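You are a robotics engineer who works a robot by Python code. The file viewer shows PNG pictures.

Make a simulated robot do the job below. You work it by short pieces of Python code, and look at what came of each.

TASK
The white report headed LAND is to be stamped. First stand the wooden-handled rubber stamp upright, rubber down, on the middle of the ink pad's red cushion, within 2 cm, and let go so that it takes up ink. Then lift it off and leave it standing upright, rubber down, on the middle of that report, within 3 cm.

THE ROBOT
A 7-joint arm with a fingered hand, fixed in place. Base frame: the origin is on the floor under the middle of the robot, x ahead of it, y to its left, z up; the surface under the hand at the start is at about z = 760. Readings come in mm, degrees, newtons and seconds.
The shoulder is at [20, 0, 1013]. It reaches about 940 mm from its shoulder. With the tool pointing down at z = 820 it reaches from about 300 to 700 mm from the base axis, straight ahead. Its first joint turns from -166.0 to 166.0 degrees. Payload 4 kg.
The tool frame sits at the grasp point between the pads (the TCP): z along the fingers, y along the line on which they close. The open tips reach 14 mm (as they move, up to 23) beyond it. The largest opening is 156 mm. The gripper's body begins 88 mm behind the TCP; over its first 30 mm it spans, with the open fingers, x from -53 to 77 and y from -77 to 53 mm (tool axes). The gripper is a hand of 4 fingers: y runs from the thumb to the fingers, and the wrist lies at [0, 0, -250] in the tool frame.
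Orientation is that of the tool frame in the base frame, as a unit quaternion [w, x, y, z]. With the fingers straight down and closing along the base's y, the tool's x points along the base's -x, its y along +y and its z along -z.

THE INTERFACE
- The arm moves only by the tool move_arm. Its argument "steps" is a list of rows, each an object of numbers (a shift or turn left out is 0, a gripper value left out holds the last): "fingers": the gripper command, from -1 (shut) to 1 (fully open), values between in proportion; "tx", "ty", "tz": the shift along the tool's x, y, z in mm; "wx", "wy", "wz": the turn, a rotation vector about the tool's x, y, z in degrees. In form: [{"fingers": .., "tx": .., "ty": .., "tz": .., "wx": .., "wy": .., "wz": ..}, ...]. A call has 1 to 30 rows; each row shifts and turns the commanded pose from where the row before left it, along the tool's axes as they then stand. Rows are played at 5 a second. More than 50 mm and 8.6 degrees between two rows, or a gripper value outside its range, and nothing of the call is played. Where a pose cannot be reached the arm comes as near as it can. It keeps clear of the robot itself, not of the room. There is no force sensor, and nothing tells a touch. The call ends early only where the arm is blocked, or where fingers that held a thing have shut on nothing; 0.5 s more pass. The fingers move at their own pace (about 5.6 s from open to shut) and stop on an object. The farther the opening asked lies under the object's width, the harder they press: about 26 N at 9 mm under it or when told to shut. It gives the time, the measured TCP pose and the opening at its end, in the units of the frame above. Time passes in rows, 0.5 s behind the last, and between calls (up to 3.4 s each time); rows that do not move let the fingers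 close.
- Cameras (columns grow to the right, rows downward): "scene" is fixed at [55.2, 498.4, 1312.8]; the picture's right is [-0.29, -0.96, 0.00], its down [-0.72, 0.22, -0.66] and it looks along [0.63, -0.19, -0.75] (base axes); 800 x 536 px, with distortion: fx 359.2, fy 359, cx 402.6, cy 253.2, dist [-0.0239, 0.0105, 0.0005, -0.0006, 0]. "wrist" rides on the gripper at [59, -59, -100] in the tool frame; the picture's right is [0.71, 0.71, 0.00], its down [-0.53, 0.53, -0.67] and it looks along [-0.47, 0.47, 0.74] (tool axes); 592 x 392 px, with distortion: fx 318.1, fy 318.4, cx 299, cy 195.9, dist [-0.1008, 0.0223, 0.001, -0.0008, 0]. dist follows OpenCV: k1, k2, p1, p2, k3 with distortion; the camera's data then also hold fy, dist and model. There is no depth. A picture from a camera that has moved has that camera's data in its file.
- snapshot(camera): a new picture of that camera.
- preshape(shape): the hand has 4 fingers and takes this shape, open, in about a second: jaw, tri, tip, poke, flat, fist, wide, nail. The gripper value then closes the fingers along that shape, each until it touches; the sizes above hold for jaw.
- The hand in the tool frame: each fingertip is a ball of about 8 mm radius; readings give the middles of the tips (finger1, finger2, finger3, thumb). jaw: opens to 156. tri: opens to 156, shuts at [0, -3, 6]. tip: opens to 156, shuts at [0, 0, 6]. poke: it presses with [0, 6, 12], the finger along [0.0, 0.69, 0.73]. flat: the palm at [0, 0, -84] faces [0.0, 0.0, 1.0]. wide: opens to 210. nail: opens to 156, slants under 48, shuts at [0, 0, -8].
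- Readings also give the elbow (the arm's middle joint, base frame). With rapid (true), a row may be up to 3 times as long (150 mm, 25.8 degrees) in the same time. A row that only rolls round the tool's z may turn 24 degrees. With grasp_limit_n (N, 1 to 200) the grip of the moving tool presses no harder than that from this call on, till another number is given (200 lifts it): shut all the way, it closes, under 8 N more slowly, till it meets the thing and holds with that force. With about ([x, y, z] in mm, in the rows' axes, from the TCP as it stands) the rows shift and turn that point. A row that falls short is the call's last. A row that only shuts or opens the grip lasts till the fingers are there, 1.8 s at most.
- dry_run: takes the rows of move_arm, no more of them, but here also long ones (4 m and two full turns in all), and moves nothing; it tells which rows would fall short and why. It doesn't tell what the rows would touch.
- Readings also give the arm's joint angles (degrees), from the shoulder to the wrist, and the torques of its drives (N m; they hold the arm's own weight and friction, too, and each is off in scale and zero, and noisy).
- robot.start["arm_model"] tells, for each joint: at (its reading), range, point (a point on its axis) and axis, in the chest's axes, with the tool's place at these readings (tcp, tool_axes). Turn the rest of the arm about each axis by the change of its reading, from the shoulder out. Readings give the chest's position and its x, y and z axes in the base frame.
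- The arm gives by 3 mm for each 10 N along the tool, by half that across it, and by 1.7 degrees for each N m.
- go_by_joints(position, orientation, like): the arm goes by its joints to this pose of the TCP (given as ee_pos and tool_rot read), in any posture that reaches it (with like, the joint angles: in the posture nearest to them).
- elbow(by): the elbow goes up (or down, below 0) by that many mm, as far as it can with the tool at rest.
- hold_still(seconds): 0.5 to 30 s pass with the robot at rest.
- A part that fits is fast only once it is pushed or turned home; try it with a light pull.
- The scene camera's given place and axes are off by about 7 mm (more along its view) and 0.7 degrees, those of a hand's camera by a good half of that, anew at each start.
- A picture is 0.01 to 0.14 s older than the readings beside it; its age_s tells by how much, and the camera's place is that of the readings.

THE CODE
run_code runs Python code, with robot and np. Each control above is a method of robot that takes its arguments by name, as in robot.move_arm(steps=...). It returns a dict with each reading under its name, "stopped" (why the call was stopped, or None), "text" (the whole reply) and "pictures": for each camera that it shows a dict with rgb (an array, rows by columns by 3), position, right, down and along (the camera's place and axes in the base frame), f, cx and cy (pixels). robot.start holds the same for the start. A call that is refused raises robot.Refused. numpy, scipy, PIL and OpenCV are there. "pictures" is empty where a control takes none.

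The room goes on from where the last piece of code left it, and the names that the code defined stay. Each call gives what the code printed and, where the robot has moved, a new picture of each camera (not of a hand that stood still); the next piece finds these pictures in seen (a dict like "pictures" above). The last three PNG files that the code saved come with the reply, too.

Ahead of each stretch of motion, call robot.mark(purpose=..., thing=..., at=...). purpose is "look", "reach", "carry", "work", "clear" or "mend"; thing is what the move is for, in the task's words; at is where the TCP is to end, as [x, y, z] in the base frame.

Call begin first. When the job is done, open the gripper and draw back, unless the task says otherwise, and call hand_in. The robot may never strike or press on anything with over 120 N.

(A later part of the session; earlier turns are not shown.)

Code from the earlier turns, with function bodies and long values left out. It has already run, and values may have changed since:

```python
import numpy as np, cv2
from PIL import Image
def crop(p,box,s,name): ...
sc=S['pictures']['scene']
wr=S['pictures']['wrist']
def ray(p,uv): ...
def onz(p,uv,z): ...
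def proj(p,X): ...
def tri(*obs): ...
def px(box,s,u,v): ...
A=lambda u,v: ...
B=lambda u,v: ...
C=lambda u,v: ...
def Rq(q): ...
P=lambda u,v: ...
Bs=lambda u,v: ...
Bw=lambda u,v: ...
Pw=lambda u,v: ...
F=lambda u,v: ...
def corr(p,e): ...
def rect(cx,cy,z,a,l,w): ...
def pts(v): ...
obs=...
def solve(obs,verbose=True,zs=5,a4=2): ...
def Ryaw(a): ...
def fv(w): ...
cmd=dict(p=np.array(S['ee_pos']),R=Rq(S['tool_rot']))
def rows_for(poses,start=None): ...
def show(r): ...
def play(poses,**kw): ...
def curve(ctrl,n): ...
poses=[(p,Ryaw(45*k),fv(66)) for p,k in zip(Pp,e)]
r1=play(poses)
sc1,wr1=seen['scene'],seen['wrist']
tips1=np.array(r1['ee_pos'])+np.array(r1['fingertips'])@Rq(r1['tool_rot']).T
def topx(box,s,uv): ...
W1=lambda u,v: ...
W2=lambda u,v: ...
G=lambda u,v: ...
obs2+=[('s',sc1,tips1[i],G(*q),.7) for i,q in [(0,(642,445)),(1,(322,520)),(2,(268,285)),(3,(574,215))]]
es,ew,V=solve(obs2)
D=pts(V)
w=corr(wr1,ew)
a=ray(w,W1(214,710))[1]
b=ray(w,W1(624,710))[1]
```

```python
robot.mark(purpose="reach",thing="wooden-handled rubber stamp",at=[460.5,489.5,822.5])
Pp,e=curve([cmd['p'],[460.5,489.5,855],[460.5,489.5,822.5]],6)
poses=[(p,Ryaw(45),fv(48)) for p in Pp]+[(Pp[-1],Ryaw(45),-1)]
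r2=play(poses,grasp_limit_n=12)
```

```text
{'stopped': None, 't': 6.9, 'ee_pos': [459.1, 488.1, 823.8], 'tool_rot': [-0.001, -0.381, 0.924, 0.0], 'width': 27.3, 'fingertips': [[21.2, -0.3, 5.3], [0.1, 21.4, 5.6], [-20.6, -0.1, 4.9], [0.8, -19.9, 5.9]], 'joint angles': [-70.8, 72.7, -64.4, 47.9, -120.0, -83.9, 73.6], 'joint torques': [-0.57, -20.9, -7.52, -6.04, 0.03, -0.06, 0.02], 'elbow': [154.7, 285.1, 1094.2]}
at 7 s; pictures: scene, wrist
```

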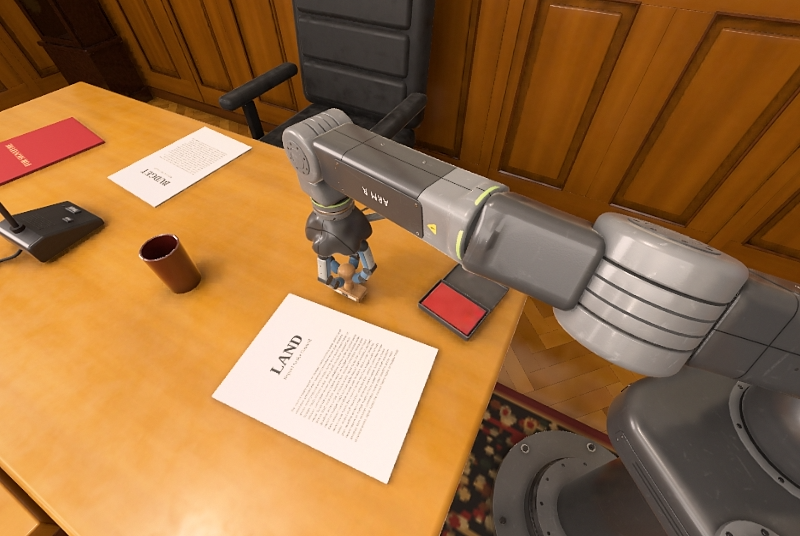

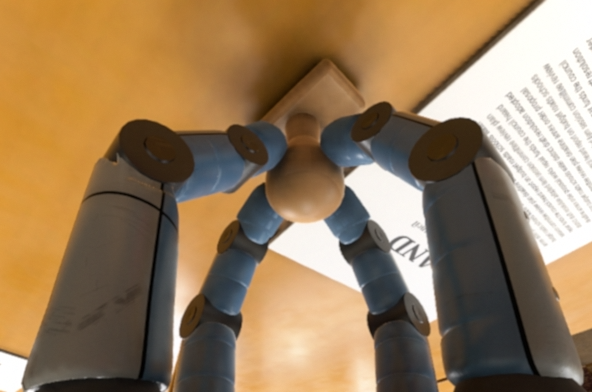

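```python
sc2,wr2=seen['scene'],seen['wrist']
crop(wr2,(210,45,390,245),5,'a.png')
crop(sc2,(295,215,395,315),9,'b.png')
for k in ['N','S0','S1','S2','S3']: print(k,topx((210,45),5,proj(corr(wr2,ew),D[k])))
print(wr2['position'])
```

```text
N [[461. 667.]]
S0 [[172. 493.]]
S1 [[584.  89.]]
S2 [[769. 283.]]
S3 [[357. 632.]]
[460.3 406.8 923.2]
at 7 s; pictures: a.png, b.png
```

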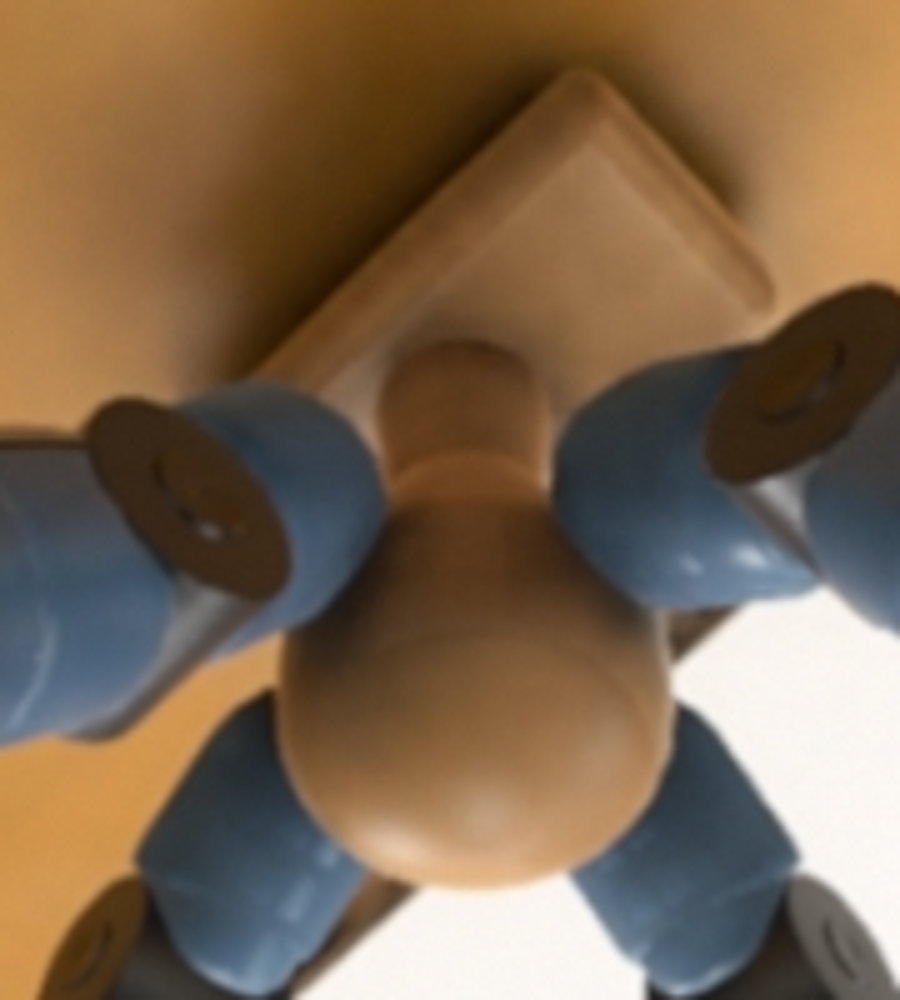

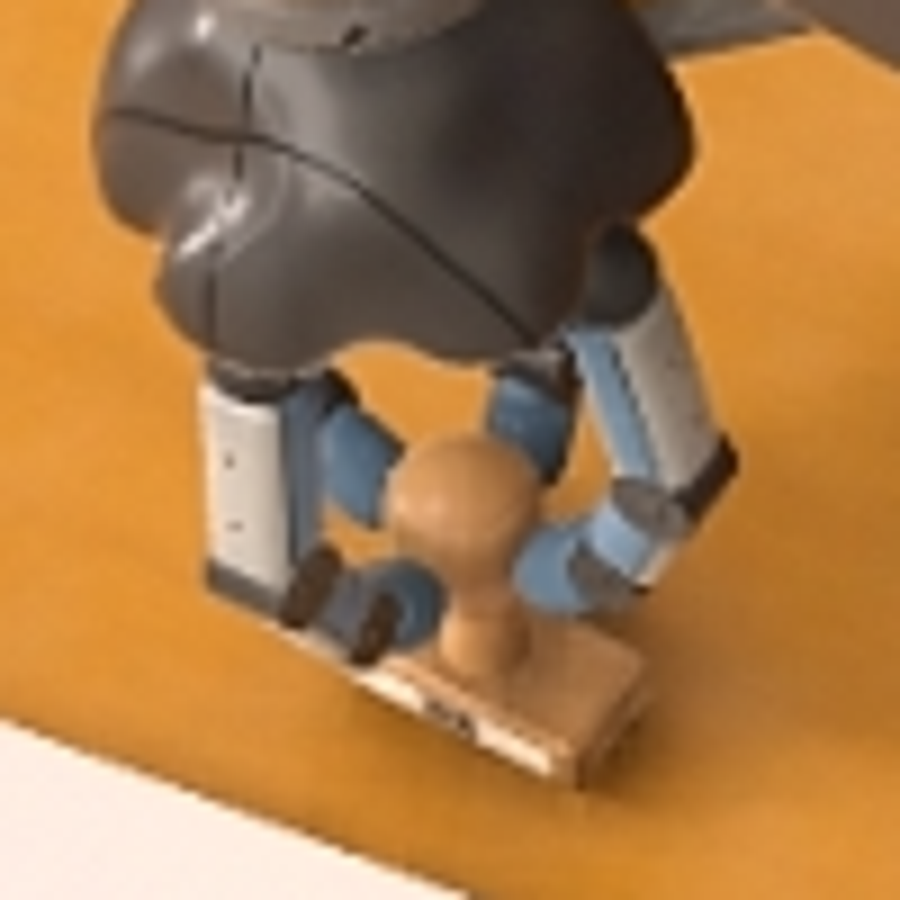

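```python
robot.mark(purpose="carry",thing="rubber stamp onto the ink pad's red cushion",at=[364.7,320,834])
Pp,e=curve([cmd['p'],[460.5,489.5,915],[364.7,320,925],[364.7,320,852]],13)
poses=[(p,Ryaw(45-12.5*k),None) for p,k in zip(Pp,e)]
print(Pp.round())
r3=play(poses)
```

```text
[[460. 489. 826.]
 [460. 488. 837.]
 [456. 482. 853.]
 [449. 469. 871.]
 [438. 449. 886.]
 [424. 424. 895.]
 [409. 398. 900.]
 [394. 372. 899.]
 [381. 349. 892.]
 [371. 331. 880.]
 [366. 322. 866.]
 [365. 320. 856.]
 [365. 320. 852.]]
{'stopped': None, 't': 10.0, 'ee_pos': [363.4, 320.2, 853.1], 'tool_rot': [0.001, -0.281, 0.96, 0.001], 'width': 27.3, 'fingertips': [[21.2, -0.3, 5.3], [0.1, 21.4, 5.6], [-20.6, -0.1, 4.9], [0.8, -19.9, 5.9]], 'joint angles': [-97.4, 48.4, -73.5, 105.6, -128.9, -67.3, 63.4], 'joint torques': [-1.19, -12.5, -8.32, -6.69, 0.06, 0.04, 0.0], 'elbow': [22.1, 255.3, 1224.7]}
at 10 s; pictures: scene, wrist
```

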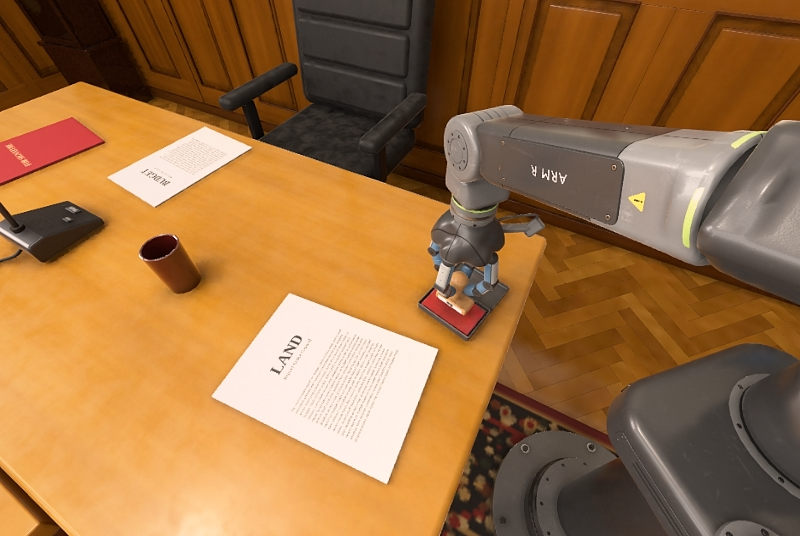

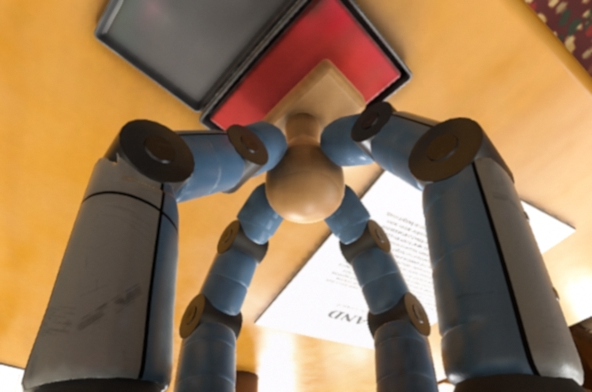

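```python
sc3,wr3=seen['scene'],seen['wrist']
crop(wr3,(185,0,425,160),5,'a.png')
crop(sc3,(405,245,525,355),8,'b.png')
crop(wr3,(240,160,592,392),3,'c.png')
for k in ['K0','K1','K2','K3']: print(k,topx((185,0),5,proj(corr(wr3,ew),D[k])))
for k in ['L0','L1','L2','L3']: print(k,topx((240,160),3,proj(corr(wr3,ew),D[k])))
print(wr3['position'])
```

```text
K0 [[107. 590.]]
K1 [[701. -67.]]
K2 [[1071.  375.]]
K3 [[477. 867.]]
L0 [[ 38. 490.]]
L1 [[504. -55.]]
L2 [[1009.  211.]]
L3 [[439. 574.]]
[345.3 238.7 952.1]
at 10 s; pictures: a.png, b.png, c.png
```

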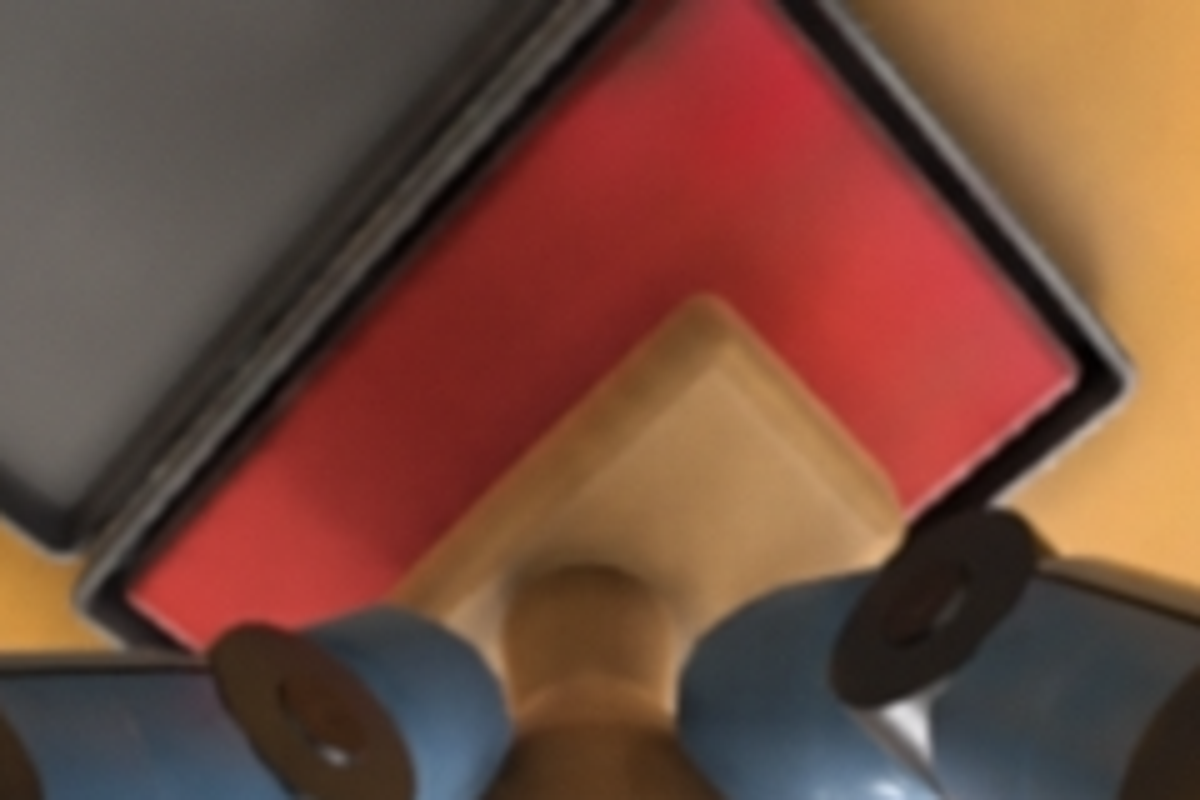

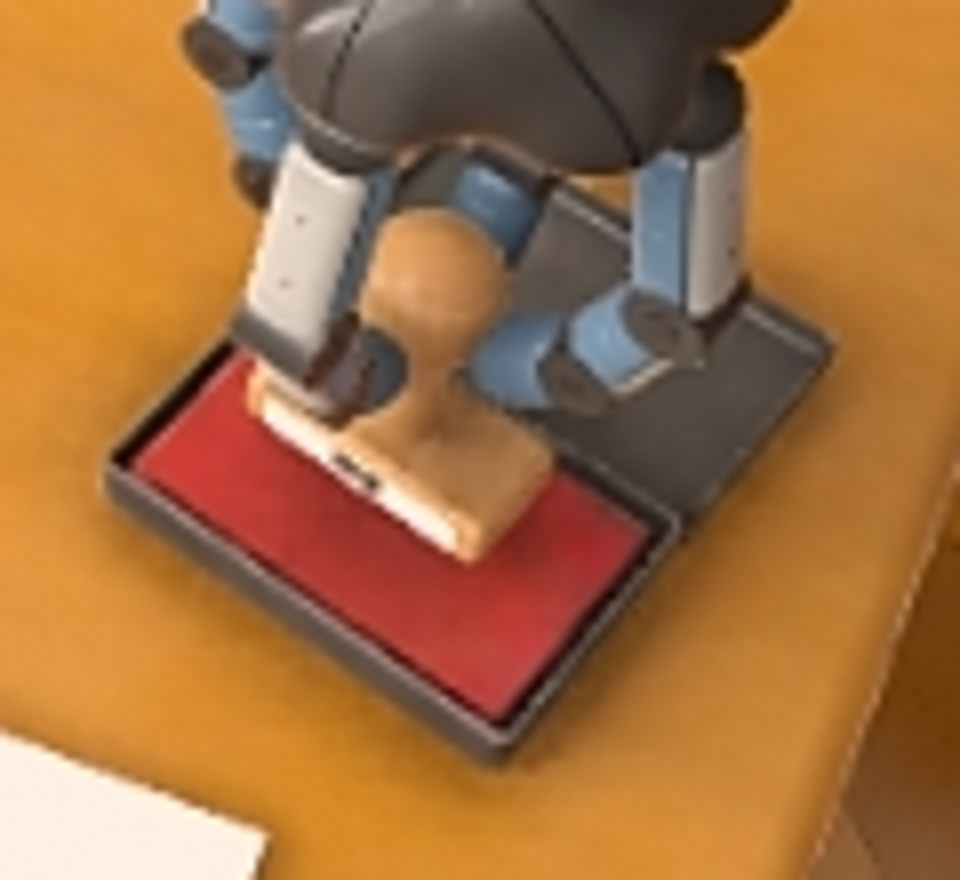

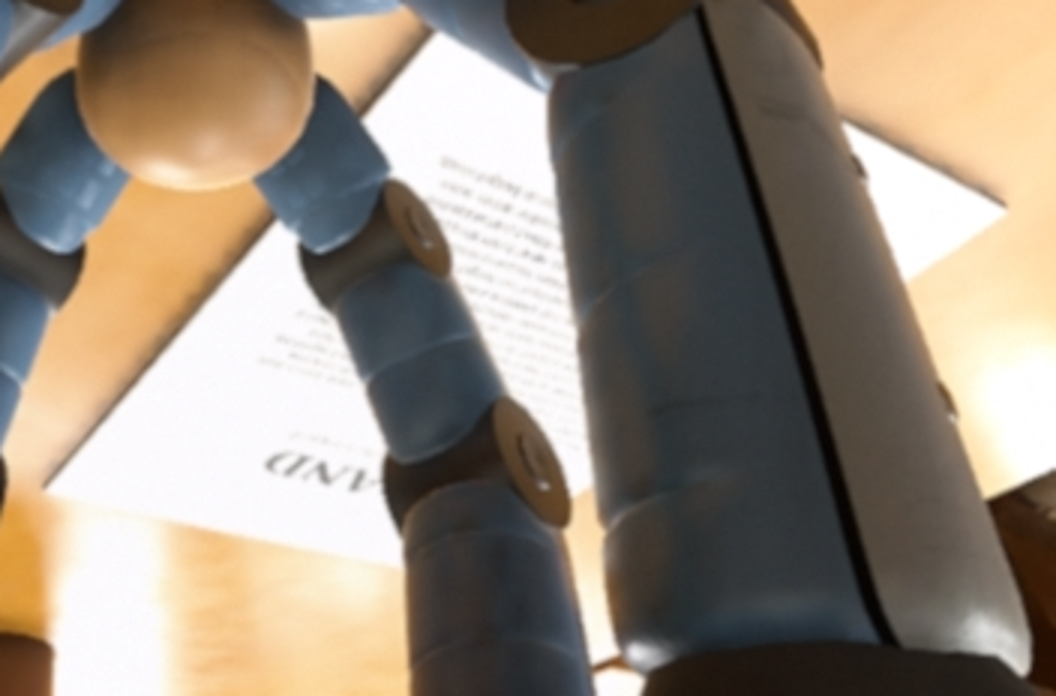

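```python
W3=lambda u,v:px((185,0),5,u,v); W4=lambda u,v:px((240,160),3,u,v)
obs3=obs2+[('w',wr3,'K0',W3(125,597),1.2),('w',wr3,'K2',W3(1080,375),1.2),('w',wr3,'L0',W4(45,489),1.2),('w',wr3,'L2',W4(1007,208),1.2)]
# held knob as a link between the two cameras
es,ew,V=solve(obs3);D=pts(V)
print('K0',tri((corr(sc,es),B(298,296)),(corr(wr3,ew),W3(125,597)),(corr(wr,ew),Pw(440,574))))
print('K2',tri((corr(sc,es),B(498,722)),(corr(wr3,ew),W3(1080,375))))
W5=lambda u,v:px((210,45),5,u,v)
print('knob held at pick',tri((corr(sc2,es),G(463,511)),(corr(wr2,ew),W5(475,692))))
print('knob held now',tri((corr(sc3,es),B(434,280)),(corr(wr3,ew),W5(475,692))))
print('block corner now',tri((corr(sc3,es),B(470,525)),(corr(wr3,ew),W3(902,535))))
print('rim corner',tri((corr(sc3,es),B(500,745)),(corr(wr3,ew),W3(1132,378))))
X=tri((corr(sc3,es),B(500,745)),(corr(wr3,ew),W3(1132,378)))[0]
for h in (0,8,10,12,14): print(h,topx((405,245),8,proj(corr(sc,es),X-[0,0,h])))
```

```text
cost 35.802239368862686 es [-7.38 -4.29 -8.52 -0.14 -0.12  0.19] ew [-0.72  0.37  4.12  0.21 -0.32  0.56]
{'lx': (313.0, 0.6), 'ly': (553.4, 0.7), 'la': (50.5, 0.2), 'pz': (763.1, 1.0), 'pl': (297.1, 0.8), 'pw': (209.2, 0.7), 'bx': (1006.9, 2.2), 'by': (839.2, 2.3), 'ba': (-49.8, 0.2), 'kx': (364.0, 0.5), 'ky': (320.2, 0.5), 'kz': (772.3, 1.0), 'ka': (32.6, 0.3), 'kl': (99.7, 0.5), 'kw': (61.8, 0.6), 'sx': (460.2, 0.5), 'sy': (489.6, 0.5), 'sa': (45.1, 0.5), 'sl': (60.0, 0.7), 'sw': (26.9, 0.6), 'sz': (774.2, 1.0), 'nz': (819.5, 1.0)}
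[('s', 'L0', [-0.0, 0.0]), ('s', 'L1', [0.2, 0.1]), ('s', 'L2', [-0.1, -0.1]), ('s', 'L3', [0.0, 0.4]), ('s', 'B0', [-0.0, -0.3]), ('s', 'B1', [-0.1, -0.2]), ('s', 'B2', [0.3, 0.2]), ('s', 'B3', [-0.0, 0.3]), ('w', 'B0', [0.1, 0.3]), ('w', 'B1', [0.6, 0.3]), ('w', 'B2', [-0.1, -0.2]), ('w', 'B3', [-0.1, -0.2]), ('w', 'L0', [-0.3, 0.3]), ('s', 'K0', [-0.6, 0.1]), ('s', 'K1', [0.2, 0.4]), ('s', 'K2', [-0.1, 0.0]), ('s', 'K3', [-0.0, -0.5]), ('w', 'K0', [0.5, -0.2]), ('w', 'K1', [-0.1, -0.0]), ('w', 'K3', [0.4, -0.2]), ('s', 'S1', [-0.1, -0.0]), ('s', 'S2', [-0.1, -0.2]), ('s', 'S3', [-0.0, -0.1]), ('s', 'N', [-0.0, 0.4]), ('w', 'S1', [0.2, 0.9]), ('w', 'S2', [-0.2, -0.1]), ('w', 'S0', [-0.6, -0.3]), ('w', 'N', [-0.3, -0.0]), ('s', 'tip', [0.1, 0.1]), ('s', 'tip', [0.7, -0.2]), ('w', 'tip', [0.7, -2.6]), ('w', 'tip', [-1.6, -1.4]), ('w', 'N', [0.5, 1.0]), ('w', 'S0', [0.6, 0.4]), ('w', 'S1', [0.8, -1.8]), ('w', 'S2', [-0.7, 0.4]), ('w', 'L0', [0.0, 0.1]), ('w', 'tip', [-1.0, 5.9]), ('w', 'tip', [-3.0, -0.0]), ('w', 'tip', [4.2, -1.5]), ('w', 'tip', [5.8, 7.2]), ('s', 'tip', [-0.7, -0.3]), ('s', 'tip', [-0.3, -1.2]), ('s', 'tip', [1.2, -0.1]), ('s', 'tip', [-0.3, 0.1]), ('w', 'K0', [-1.9, -0.7]), ('w', 'K2', [-0.8, -0.0]), ('w', 'L0', [-1.6, 0.1]), ('w', 'L2', [-0.0, 0.4])]
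K0 (array([422.2, 320.7, 773. ]), [0.6, 1.1, 1.0])
K2 (array([305. , 319.3, 772.8]), [0.1, 0.1])
knob held at pick (array([459.4, 490.5, 822. ]), [0.2, 0.2])
knob held now (array([362.7, 319.6, 854. ]), [0.8, 0.8])
block corner now (array([331.9, 317.7, 807.2]), [1.5, 1.5])
rim corner (array([299.5, 321. , 773.2]), [0.5, 0.5])
0 [[502. 746.]]
8 [[497. 764.]]
10 [[495. 768.]]
12 [[494. 773.]]
14 [[493. 777.]]
at 10 s; pictures: none, as the robot has not moved
```

```python
robot.mark(purpose="carry",thing="rubber stamp onto the ink pad's red cushion",at=[364.7,320,831])
Pp,e=curve([cmd['p'],[364.7,320,831]],5)
r4=play([(p,Ryaw(32.5),None) for p in Pp])
sc4=robot.snapshot(camera='scene')['pictures']['scene'];wr4=robot.snapshot(camera='wrist')['pictures']['wrist']
robot.mark(purpose="clear",thing="rubber stamp, let go to take up ink",at=[364.7,320,831])
r5=play([(cmd['p'],cmd['R'],fv(72))])
r5=robot.hold_still(seconds=1.5);show(r5)
crop(sc4,(405,245,525,355),8,'a.png');crop(wr4,(150,0,460,245),3,'b.png')
```

```text
{'stopped': None, 't': 11.5, 'ee_pos': [364.3, 321.2, 834.8], 'tool_rot': [0.002, -0.282, 0.959, 0.002], 'width': 27.2, 'fingertips': [[21.1, -0.3, 5.1], [0.9, 20.8, 5.1], [-19.0, 0.5, 5.0], [0.0, -19.0, 5.7]], 'joint angles': [-96.4, 49.7, -71.4, 106.2, -127.1, -65.4, 62.4], 'joint torques': [0.2, -10.74, -6.09, -4.37, -0.14, -0.1, -0.05], 'elbow': [25.5, 257.9, 1212.7]}
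{'stopped': None, 't': 13.0, 'ee_pos': [363.1, 320.2, 831.4], 'tool_rot': [0.001, -0.282, 0.959, 0.001], 'width': 70.4, 'fingertips': [[44.7, 0.6, 6.8], [0.0, 44.3, 6.3], [-44.2, 0.4, 5.9], [0.5, -44.5, 6.1]], 'joint angles': [-96.3, 49.8, -71.2, 106.5, -127.0, -65.1, 62.4], 'joint torques': [-0.47, -13.0, -8.41, -6.63, 0.02, -0.09, 0.01], 'elbow': [30.0, 258.6, 1212.9]}
{'stopped': None, 't': 14.5, 'ee_pos': [363.1, 320.2, 831.4], 'tool_rot': [0.001, -0.282, 0.959, 0.001], 'width': 70.9, 'fingertips': [[44.7, 0.6, 6.8], [0.0, 44.3, 6.3], [-44.2, 0.4, 5.9], [0.5, -44.5, 6.1]], 'joint angles': [-96.3, 49.8, -71.2, 106.4, -127.0, -65.1, 62.4], 'joint torques': [-0.6, -13.01, -8.56, -6.51, 0.01, -0.08, 0.02], 'elbow': [30.0, 258.6, 1212.9]}
at 15 s; pictures: scene, wrist, a.png, b.png
```

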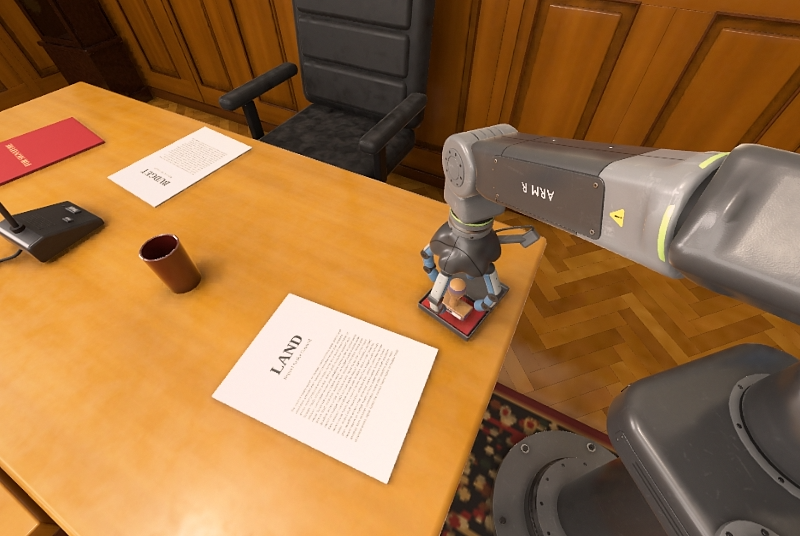

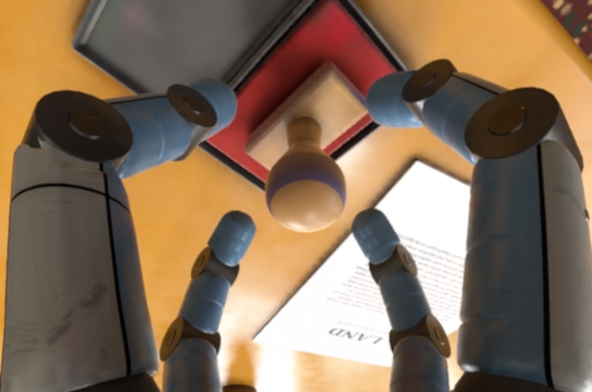

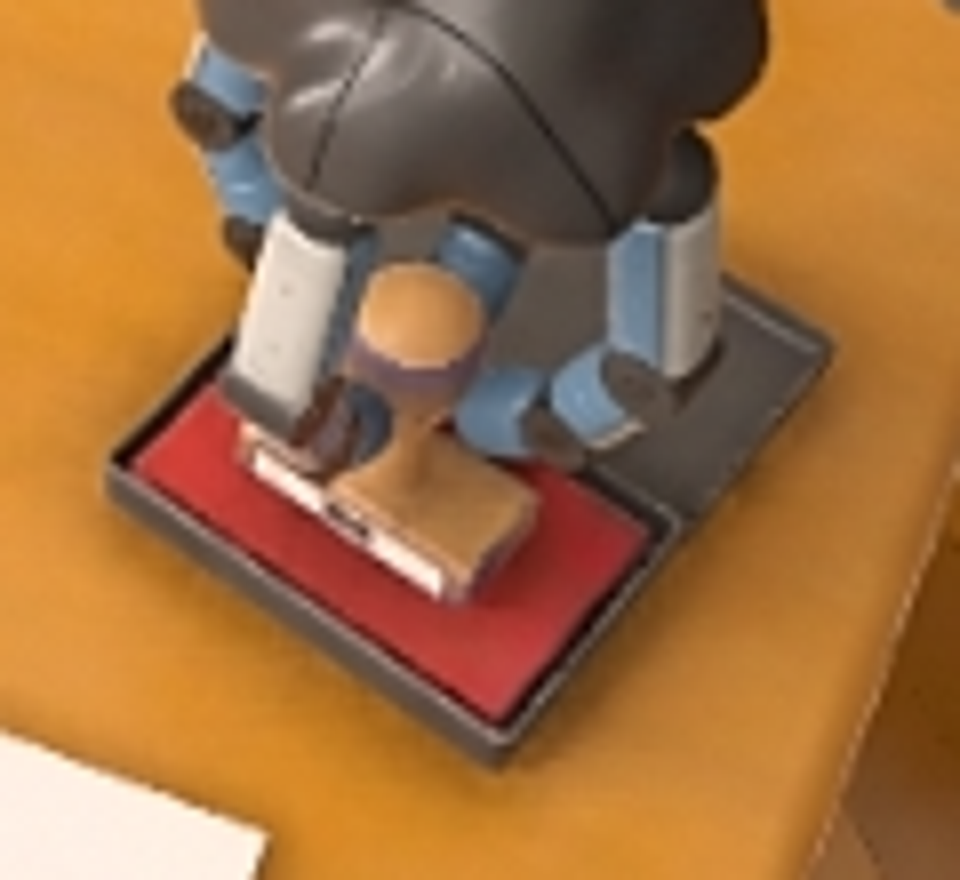

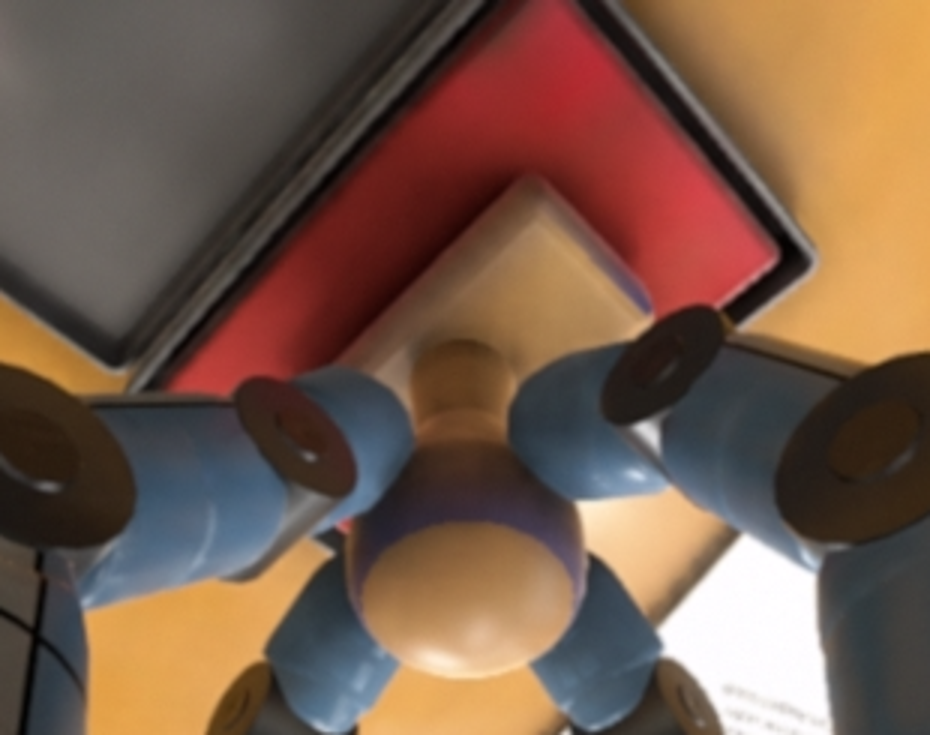

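```python
sc5,wr5=seen['scene'],seen['wrist']
crop(wr5,(210,45,390,245),5,'a.png')
crop(sc5,(405,245,525,355),8,'b.png')
print(wr5['position'])
for z in (832,834,836): print(z,topx((210,45),5,proj(corr(wr5,ew),[363,321,z])),topx((405,245),8,proj(corr(sc5,es),[363,321,z])))
```

```text
[345.4 238.6 931.2]
832 [[470. 706.]] [[417. 347.]]
834 [[470. 723.]] [[418. 341.]]
836 [[470. 740.]] [[419. 336.]]
at 15 s; pictures: a.png, b.png
```

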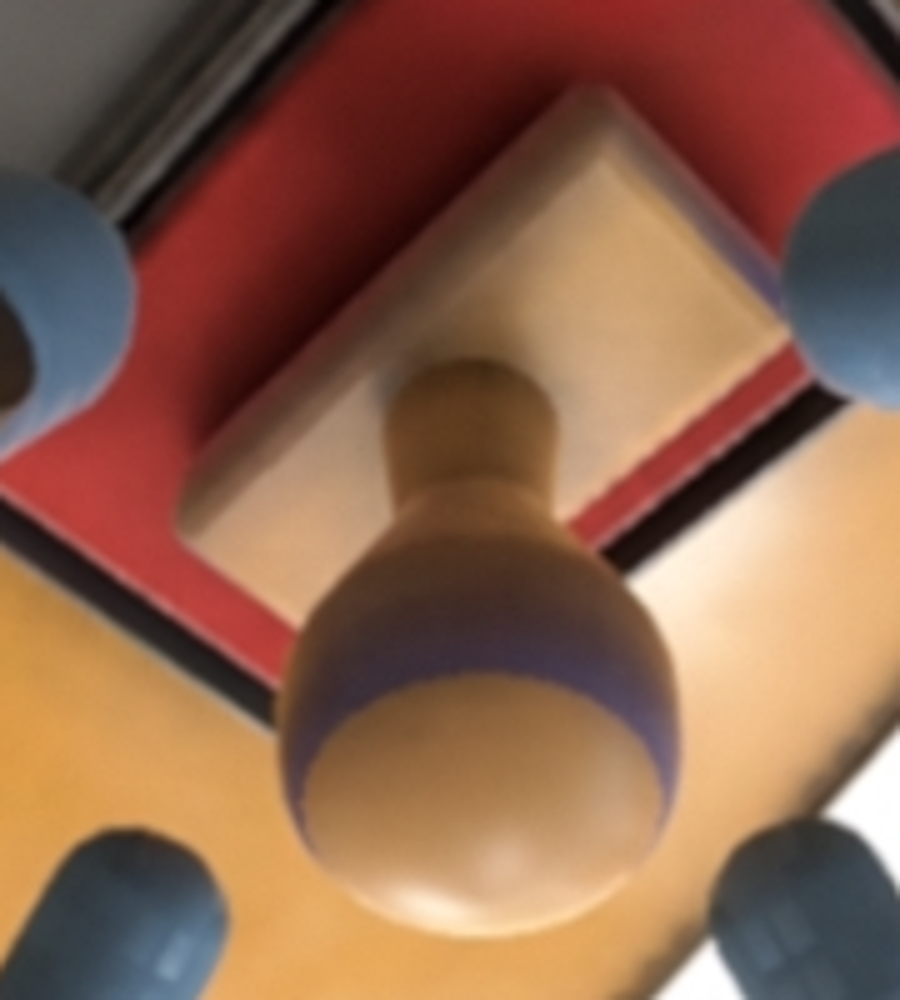

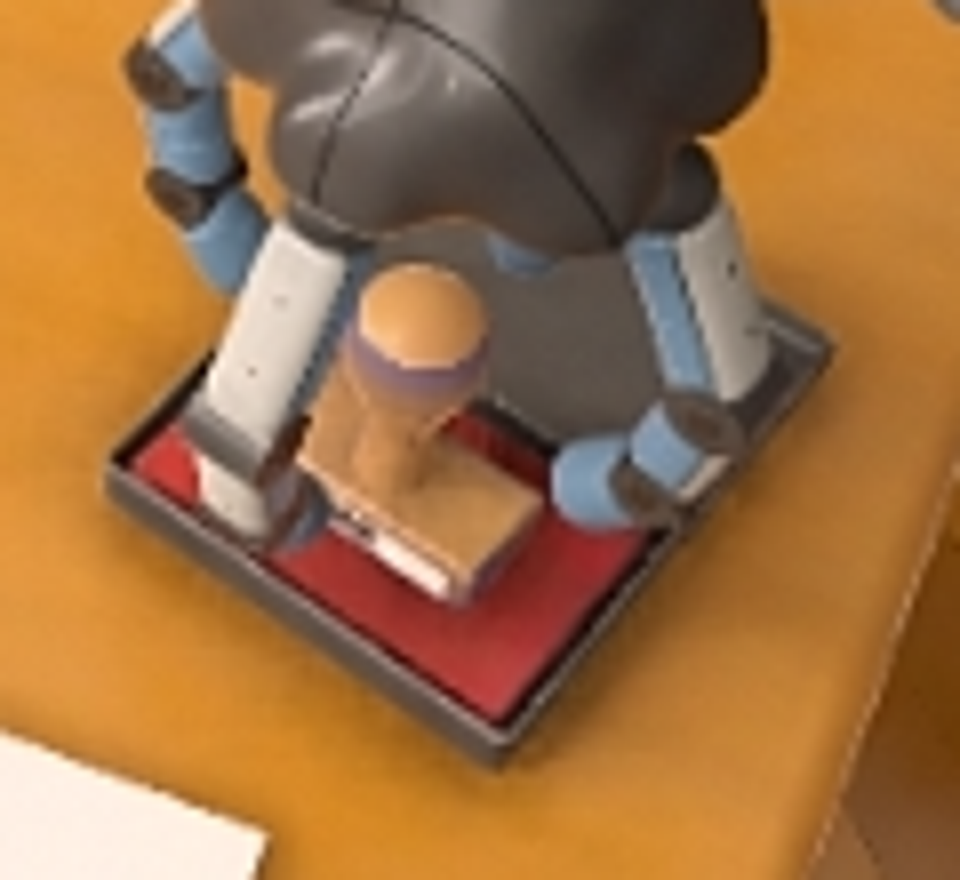

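```python
Nk=tri((corr(sc5,es),B(418,337)),(corr(wr5,ew),W5(480,738)));print('knob on pad',Nk,'off',np.hypot(Nk[0][0]-V['kx'],Nk[0][1]-V['ky']))
g=[363.8,320.8,836.5]
robot.mark(purpose="reach",thing="wooden-handled rubber stamp on the ink pad",at=g)
r6=play([((cmd['p']+g)/2,cmd['R'],fv(48)),(g,cmd['R'],fv(48)),(g,cmd['R'],-1)],grasp_limit_n=12)
wr6=robot.snapshot(camera='wrist')['pictures']['wrist'];crop(wr6,(210,45,390,245),5,'a.png')
if 23<r6['width']<33 and not r6['stopped']:
    robot.mark(purpose="carry",thing="rubber stamp onto the white report headed LAND",at=[313.5,553,823])
    Pp,e=curve([cmd['p'],[g[0],g[1],925],[313.5,553,920],[313.5,553,843]],14)
    r7=play([(p,Ryaw(32.5+18*k),None) for p,k in zip(Pp,e)])
```

```text
knob on pad (array([362.5, 321.3, 835.9]), [0.3, 0.3]) off 1.8521783658010065
{'stopped': None, 't': 17.0, 'ee_pos': [363.5, 319.3, 837.4], 'tool_rot': [0.001, -0.282, 0.959, 0.001], 'width': 25.9, 'fingertips': [[18.1, -1.5, 4.3], [1.0, 20.6, 4.7], [-20.7, -0.1, 5.3], [0.1, -18.5, 6.0]], 'joint angles': [-96.7, 49.4, -71.8, 106.4, -127.4, -65.6, 62.7], 'joint torques': [-0.52, -13.01, -8.7, -6.7, 0.03, -0.06, 0.04], 'elbow': [24.9, 256.7, 1214.4]}
{'stopped': None, 't': 20.3, 'ee_pos': [313.1, 553.5, 843.1], 'tool_rot': [-0.001, -0.428, 0.904, 0.001], 'width': 25.6, 'fingertips': [[18.0, 0.3, 5.1], [0.0, 21.4, 5.9], [-20.7, -0.1, 5.3], [0.1, -18.5, 6.0]], 'joint angles': [-89.4, 62.5, -57.4, 62.0, -130.0, -78.1, 79.3], 'joint torques': [-0.89, -19.96, -7.84, -7.13, 0.11, 0.04, 0.0], 'elbow': [54.1, 296.4, 1146.5]}
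at 20 s; pictures: scene, wrist, a.png
```

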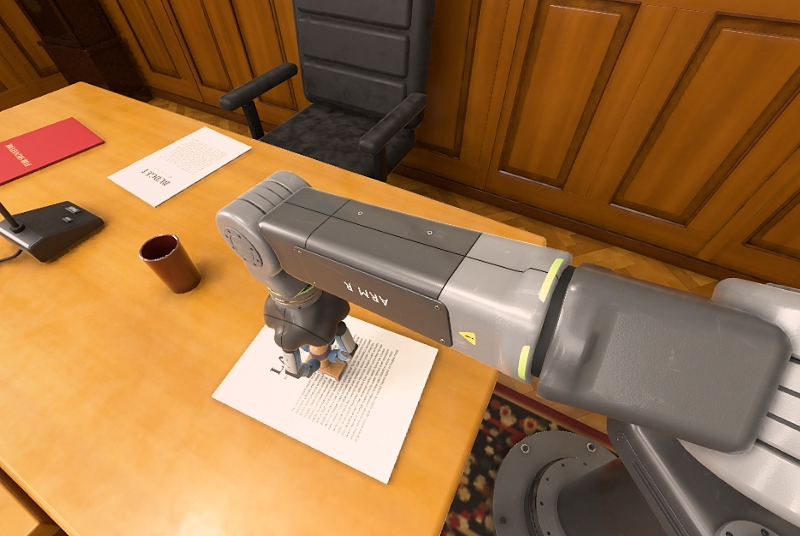

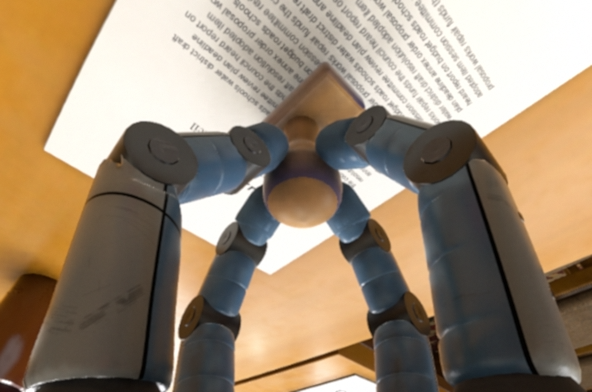

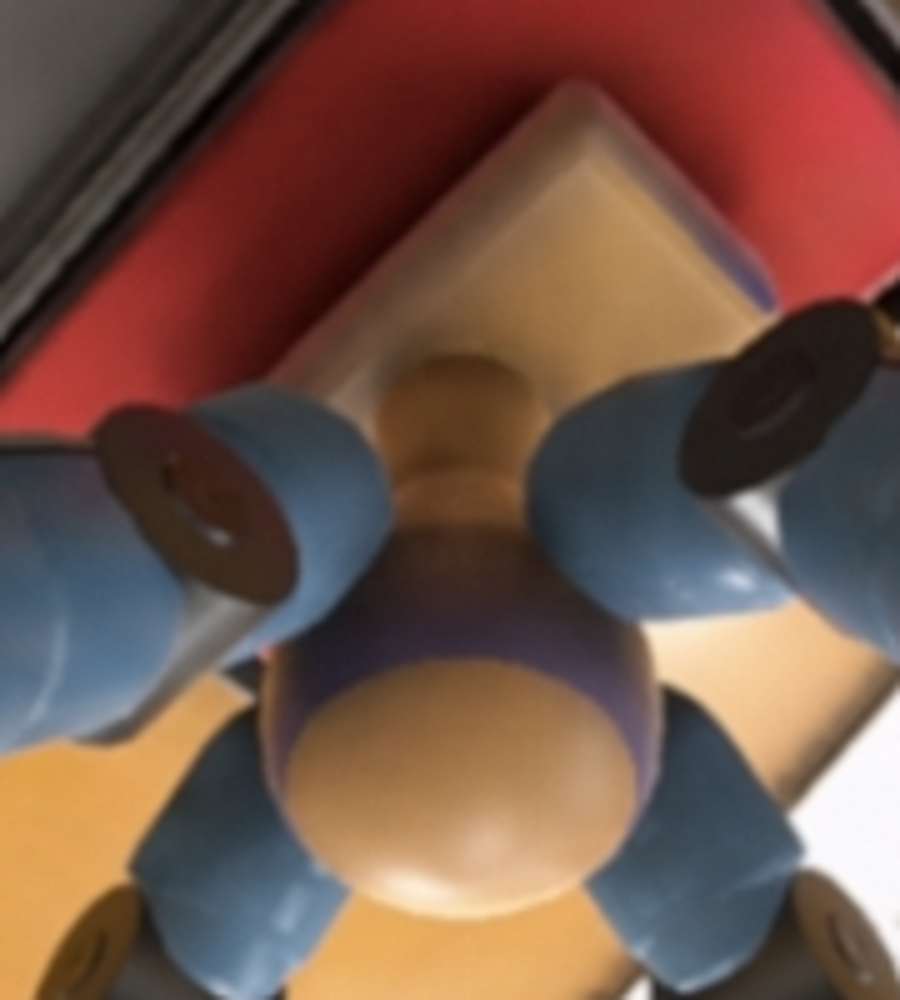

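```python
wr7=seen['wrist']
a=onz(corr(wr7,ew),(44,149),763);b=onz(corr(wr7,ew),(269,274),763)
print(a,D['L0'],b,D['L3'])
assert np.linalg.norm(a-D['L0'])<8 and np.linalg.norm(b-D['L3'])<8
robot.mark(purpose="carry",thing="rubber stamp onto the white report headed LAND",at=[313.5,553,820])
Pp,e=curve([cmd['p'],[313.5,553,820]],5)
r8=play([(p,cmd['R'],None) for p in Pp])
```

```text
[490.35372098 601.55931829 763.        ] [488.19632487 601.38330128 763.14803827] [329.0574035  735.55327961 763.        ] [326.80964579 734.51839132 763.14803827]
{'stopped': None, 't': 21.5, 'ee_pos': [311.7, 554.4, 824.6], 'tool_rot': [0.001, -0.427, 0.904, 0.003], 'width': 25.7, 'fingertips': [[18.0, 0.3, 5.1], [-0.6, 20.2, 5.9], [-20.7, -0.1, 5.3], [0.1, -18.5, 6.0]], 'joint angles': [-89.5, 63.8, -56.7, 62.8, -129.1, -76.2, 78.9], 'joint torques': [-0.2, -16.44, -5.83, -5.74, 0.21, 0.27, 0.01], 'elbow': [52.1, 301.8, 1141.6]}
at 21 s; pictures: scene, wrist
```

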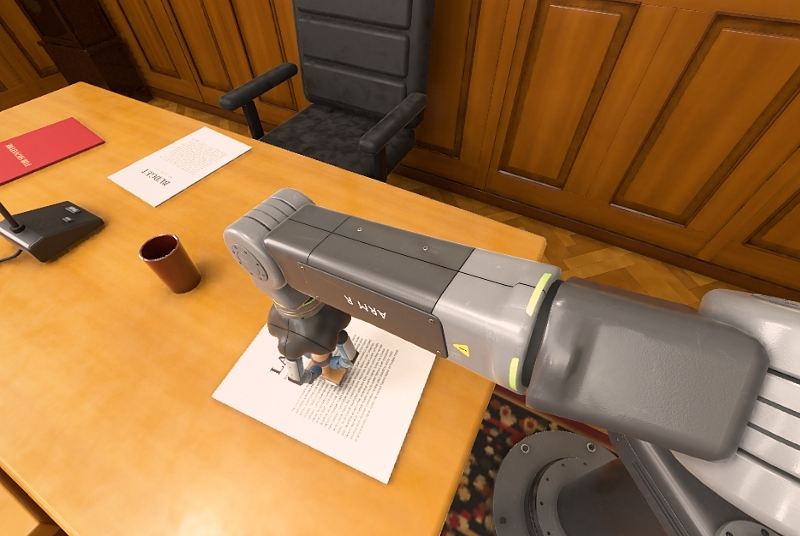

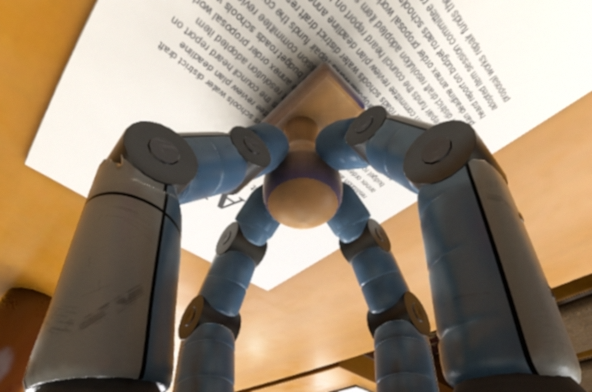

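```python
end=[350,480,990]
Pp,e=curve([cmd['p'],[313.5,553,920],[313.5,553,965],end],10)
poses=[(cmd['p'],cmd['R'],fv(70))]+[(p,cmd['R'],1) for p in Pp]
d=robot.dry_run(steps=rows_for(poses));print(d['text'])
assert 'every row is in reach' in d['text']
robot.mark(purpose="clear",thing="rubber stamp on the report headed LAND",at=end)
r9=play(poses)
```

```text
every row is in reach
fingertips at the last pose, as now bent (base frame): [[337.0, 465.0, 986.0], [334.0, 492.0, 985.0], [363.0, 496.0, 986.0], [364.0, 468.0, 985.0]]
{'stopped': None, 't': 25.5, 'ee_pos': [349.7, 479.4, 991.4], 'tool_rot': [0.0, -0.427, 0.904, 0.003], 'width': 154.8, 'fingertips': [[84.7, -0.1, 6.4], [0.1, 85.4, 6.4], [-86.1, 0.0, 6.5], [0.1, -84.5, 7.1]], 'joint angles': [-88.2, 48.8, -64.5, 64.0, -137.0, -89.8, 73.4], 'joint torques': [-0.78, -17.41, -7.21, -7.79, -0.04, -0.03, 0.04], 'elbow': [63.7, 254.2, 1214.2]}
at 26 s; pictures: scene, wrist
```

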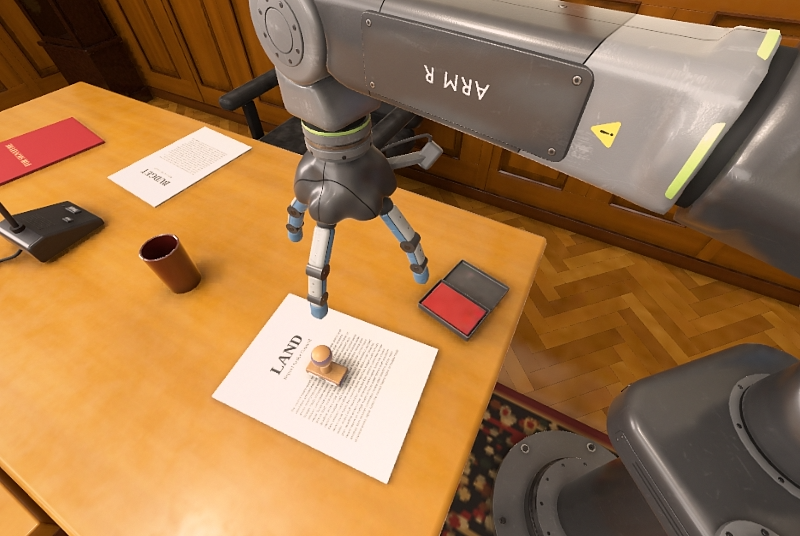

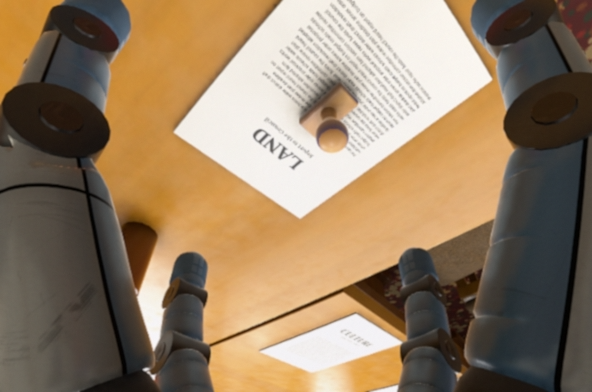

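```python
sc9,wr9=seen['scene'],seen['wrist']
Nk=tri((corr(sc9,es),(321.5,355.5)),(corr(wr9,ew),(332,135.5)));print(Nk,'off',np.hypot(Nk[0][0]-V['lx'],Nk[0][1]-V['ly']))
crop(sc9,(200,280,450,495),4,'a.png')
df=np.abs(sc9['rgb'].astype(int)-sc['rgb'].astype(int)).max(2)
Image.fromarray(np.clip(df*3,0,255).astype(np.uint8)).save('b.png')
```

```text
(array([311.6, 555. , 826.2]), [0.2, 0.2]) off 2.140527551629607
at 26 s; pictures: a.png, b.png
```

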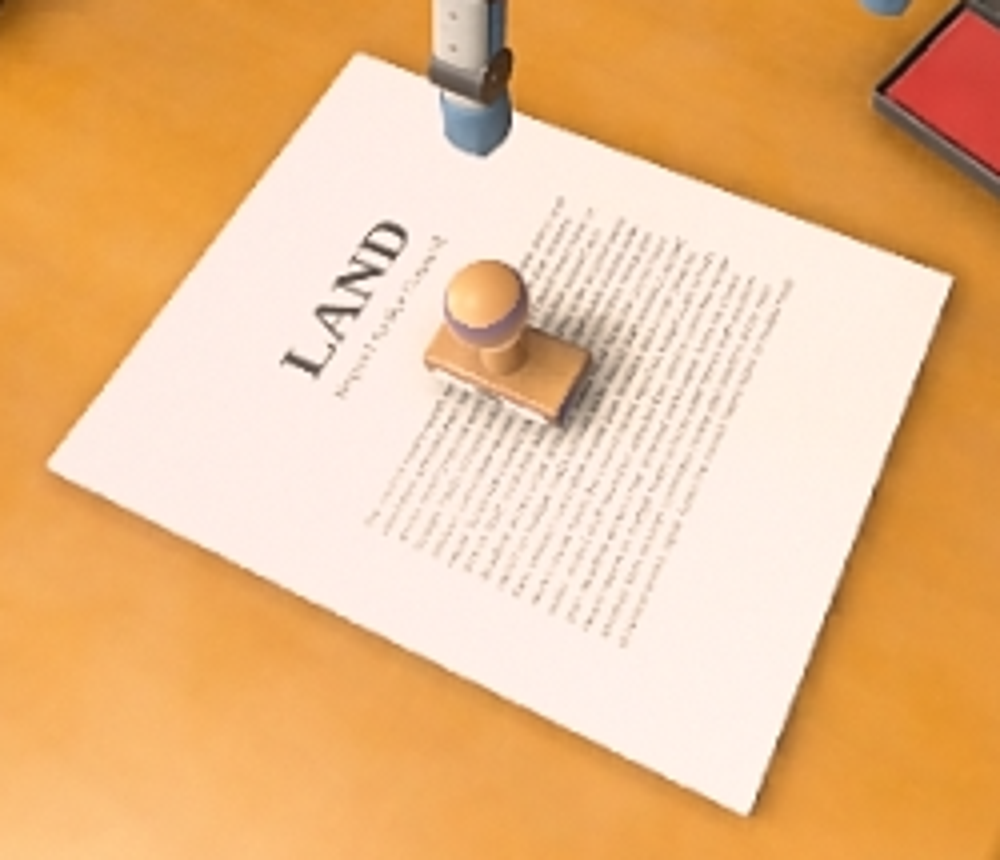

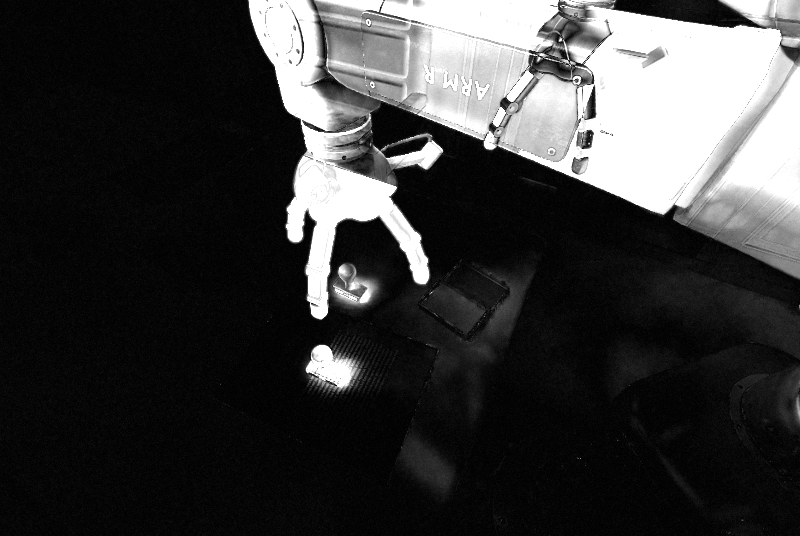

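Request:
hand_in()

```text
Handed in.
```

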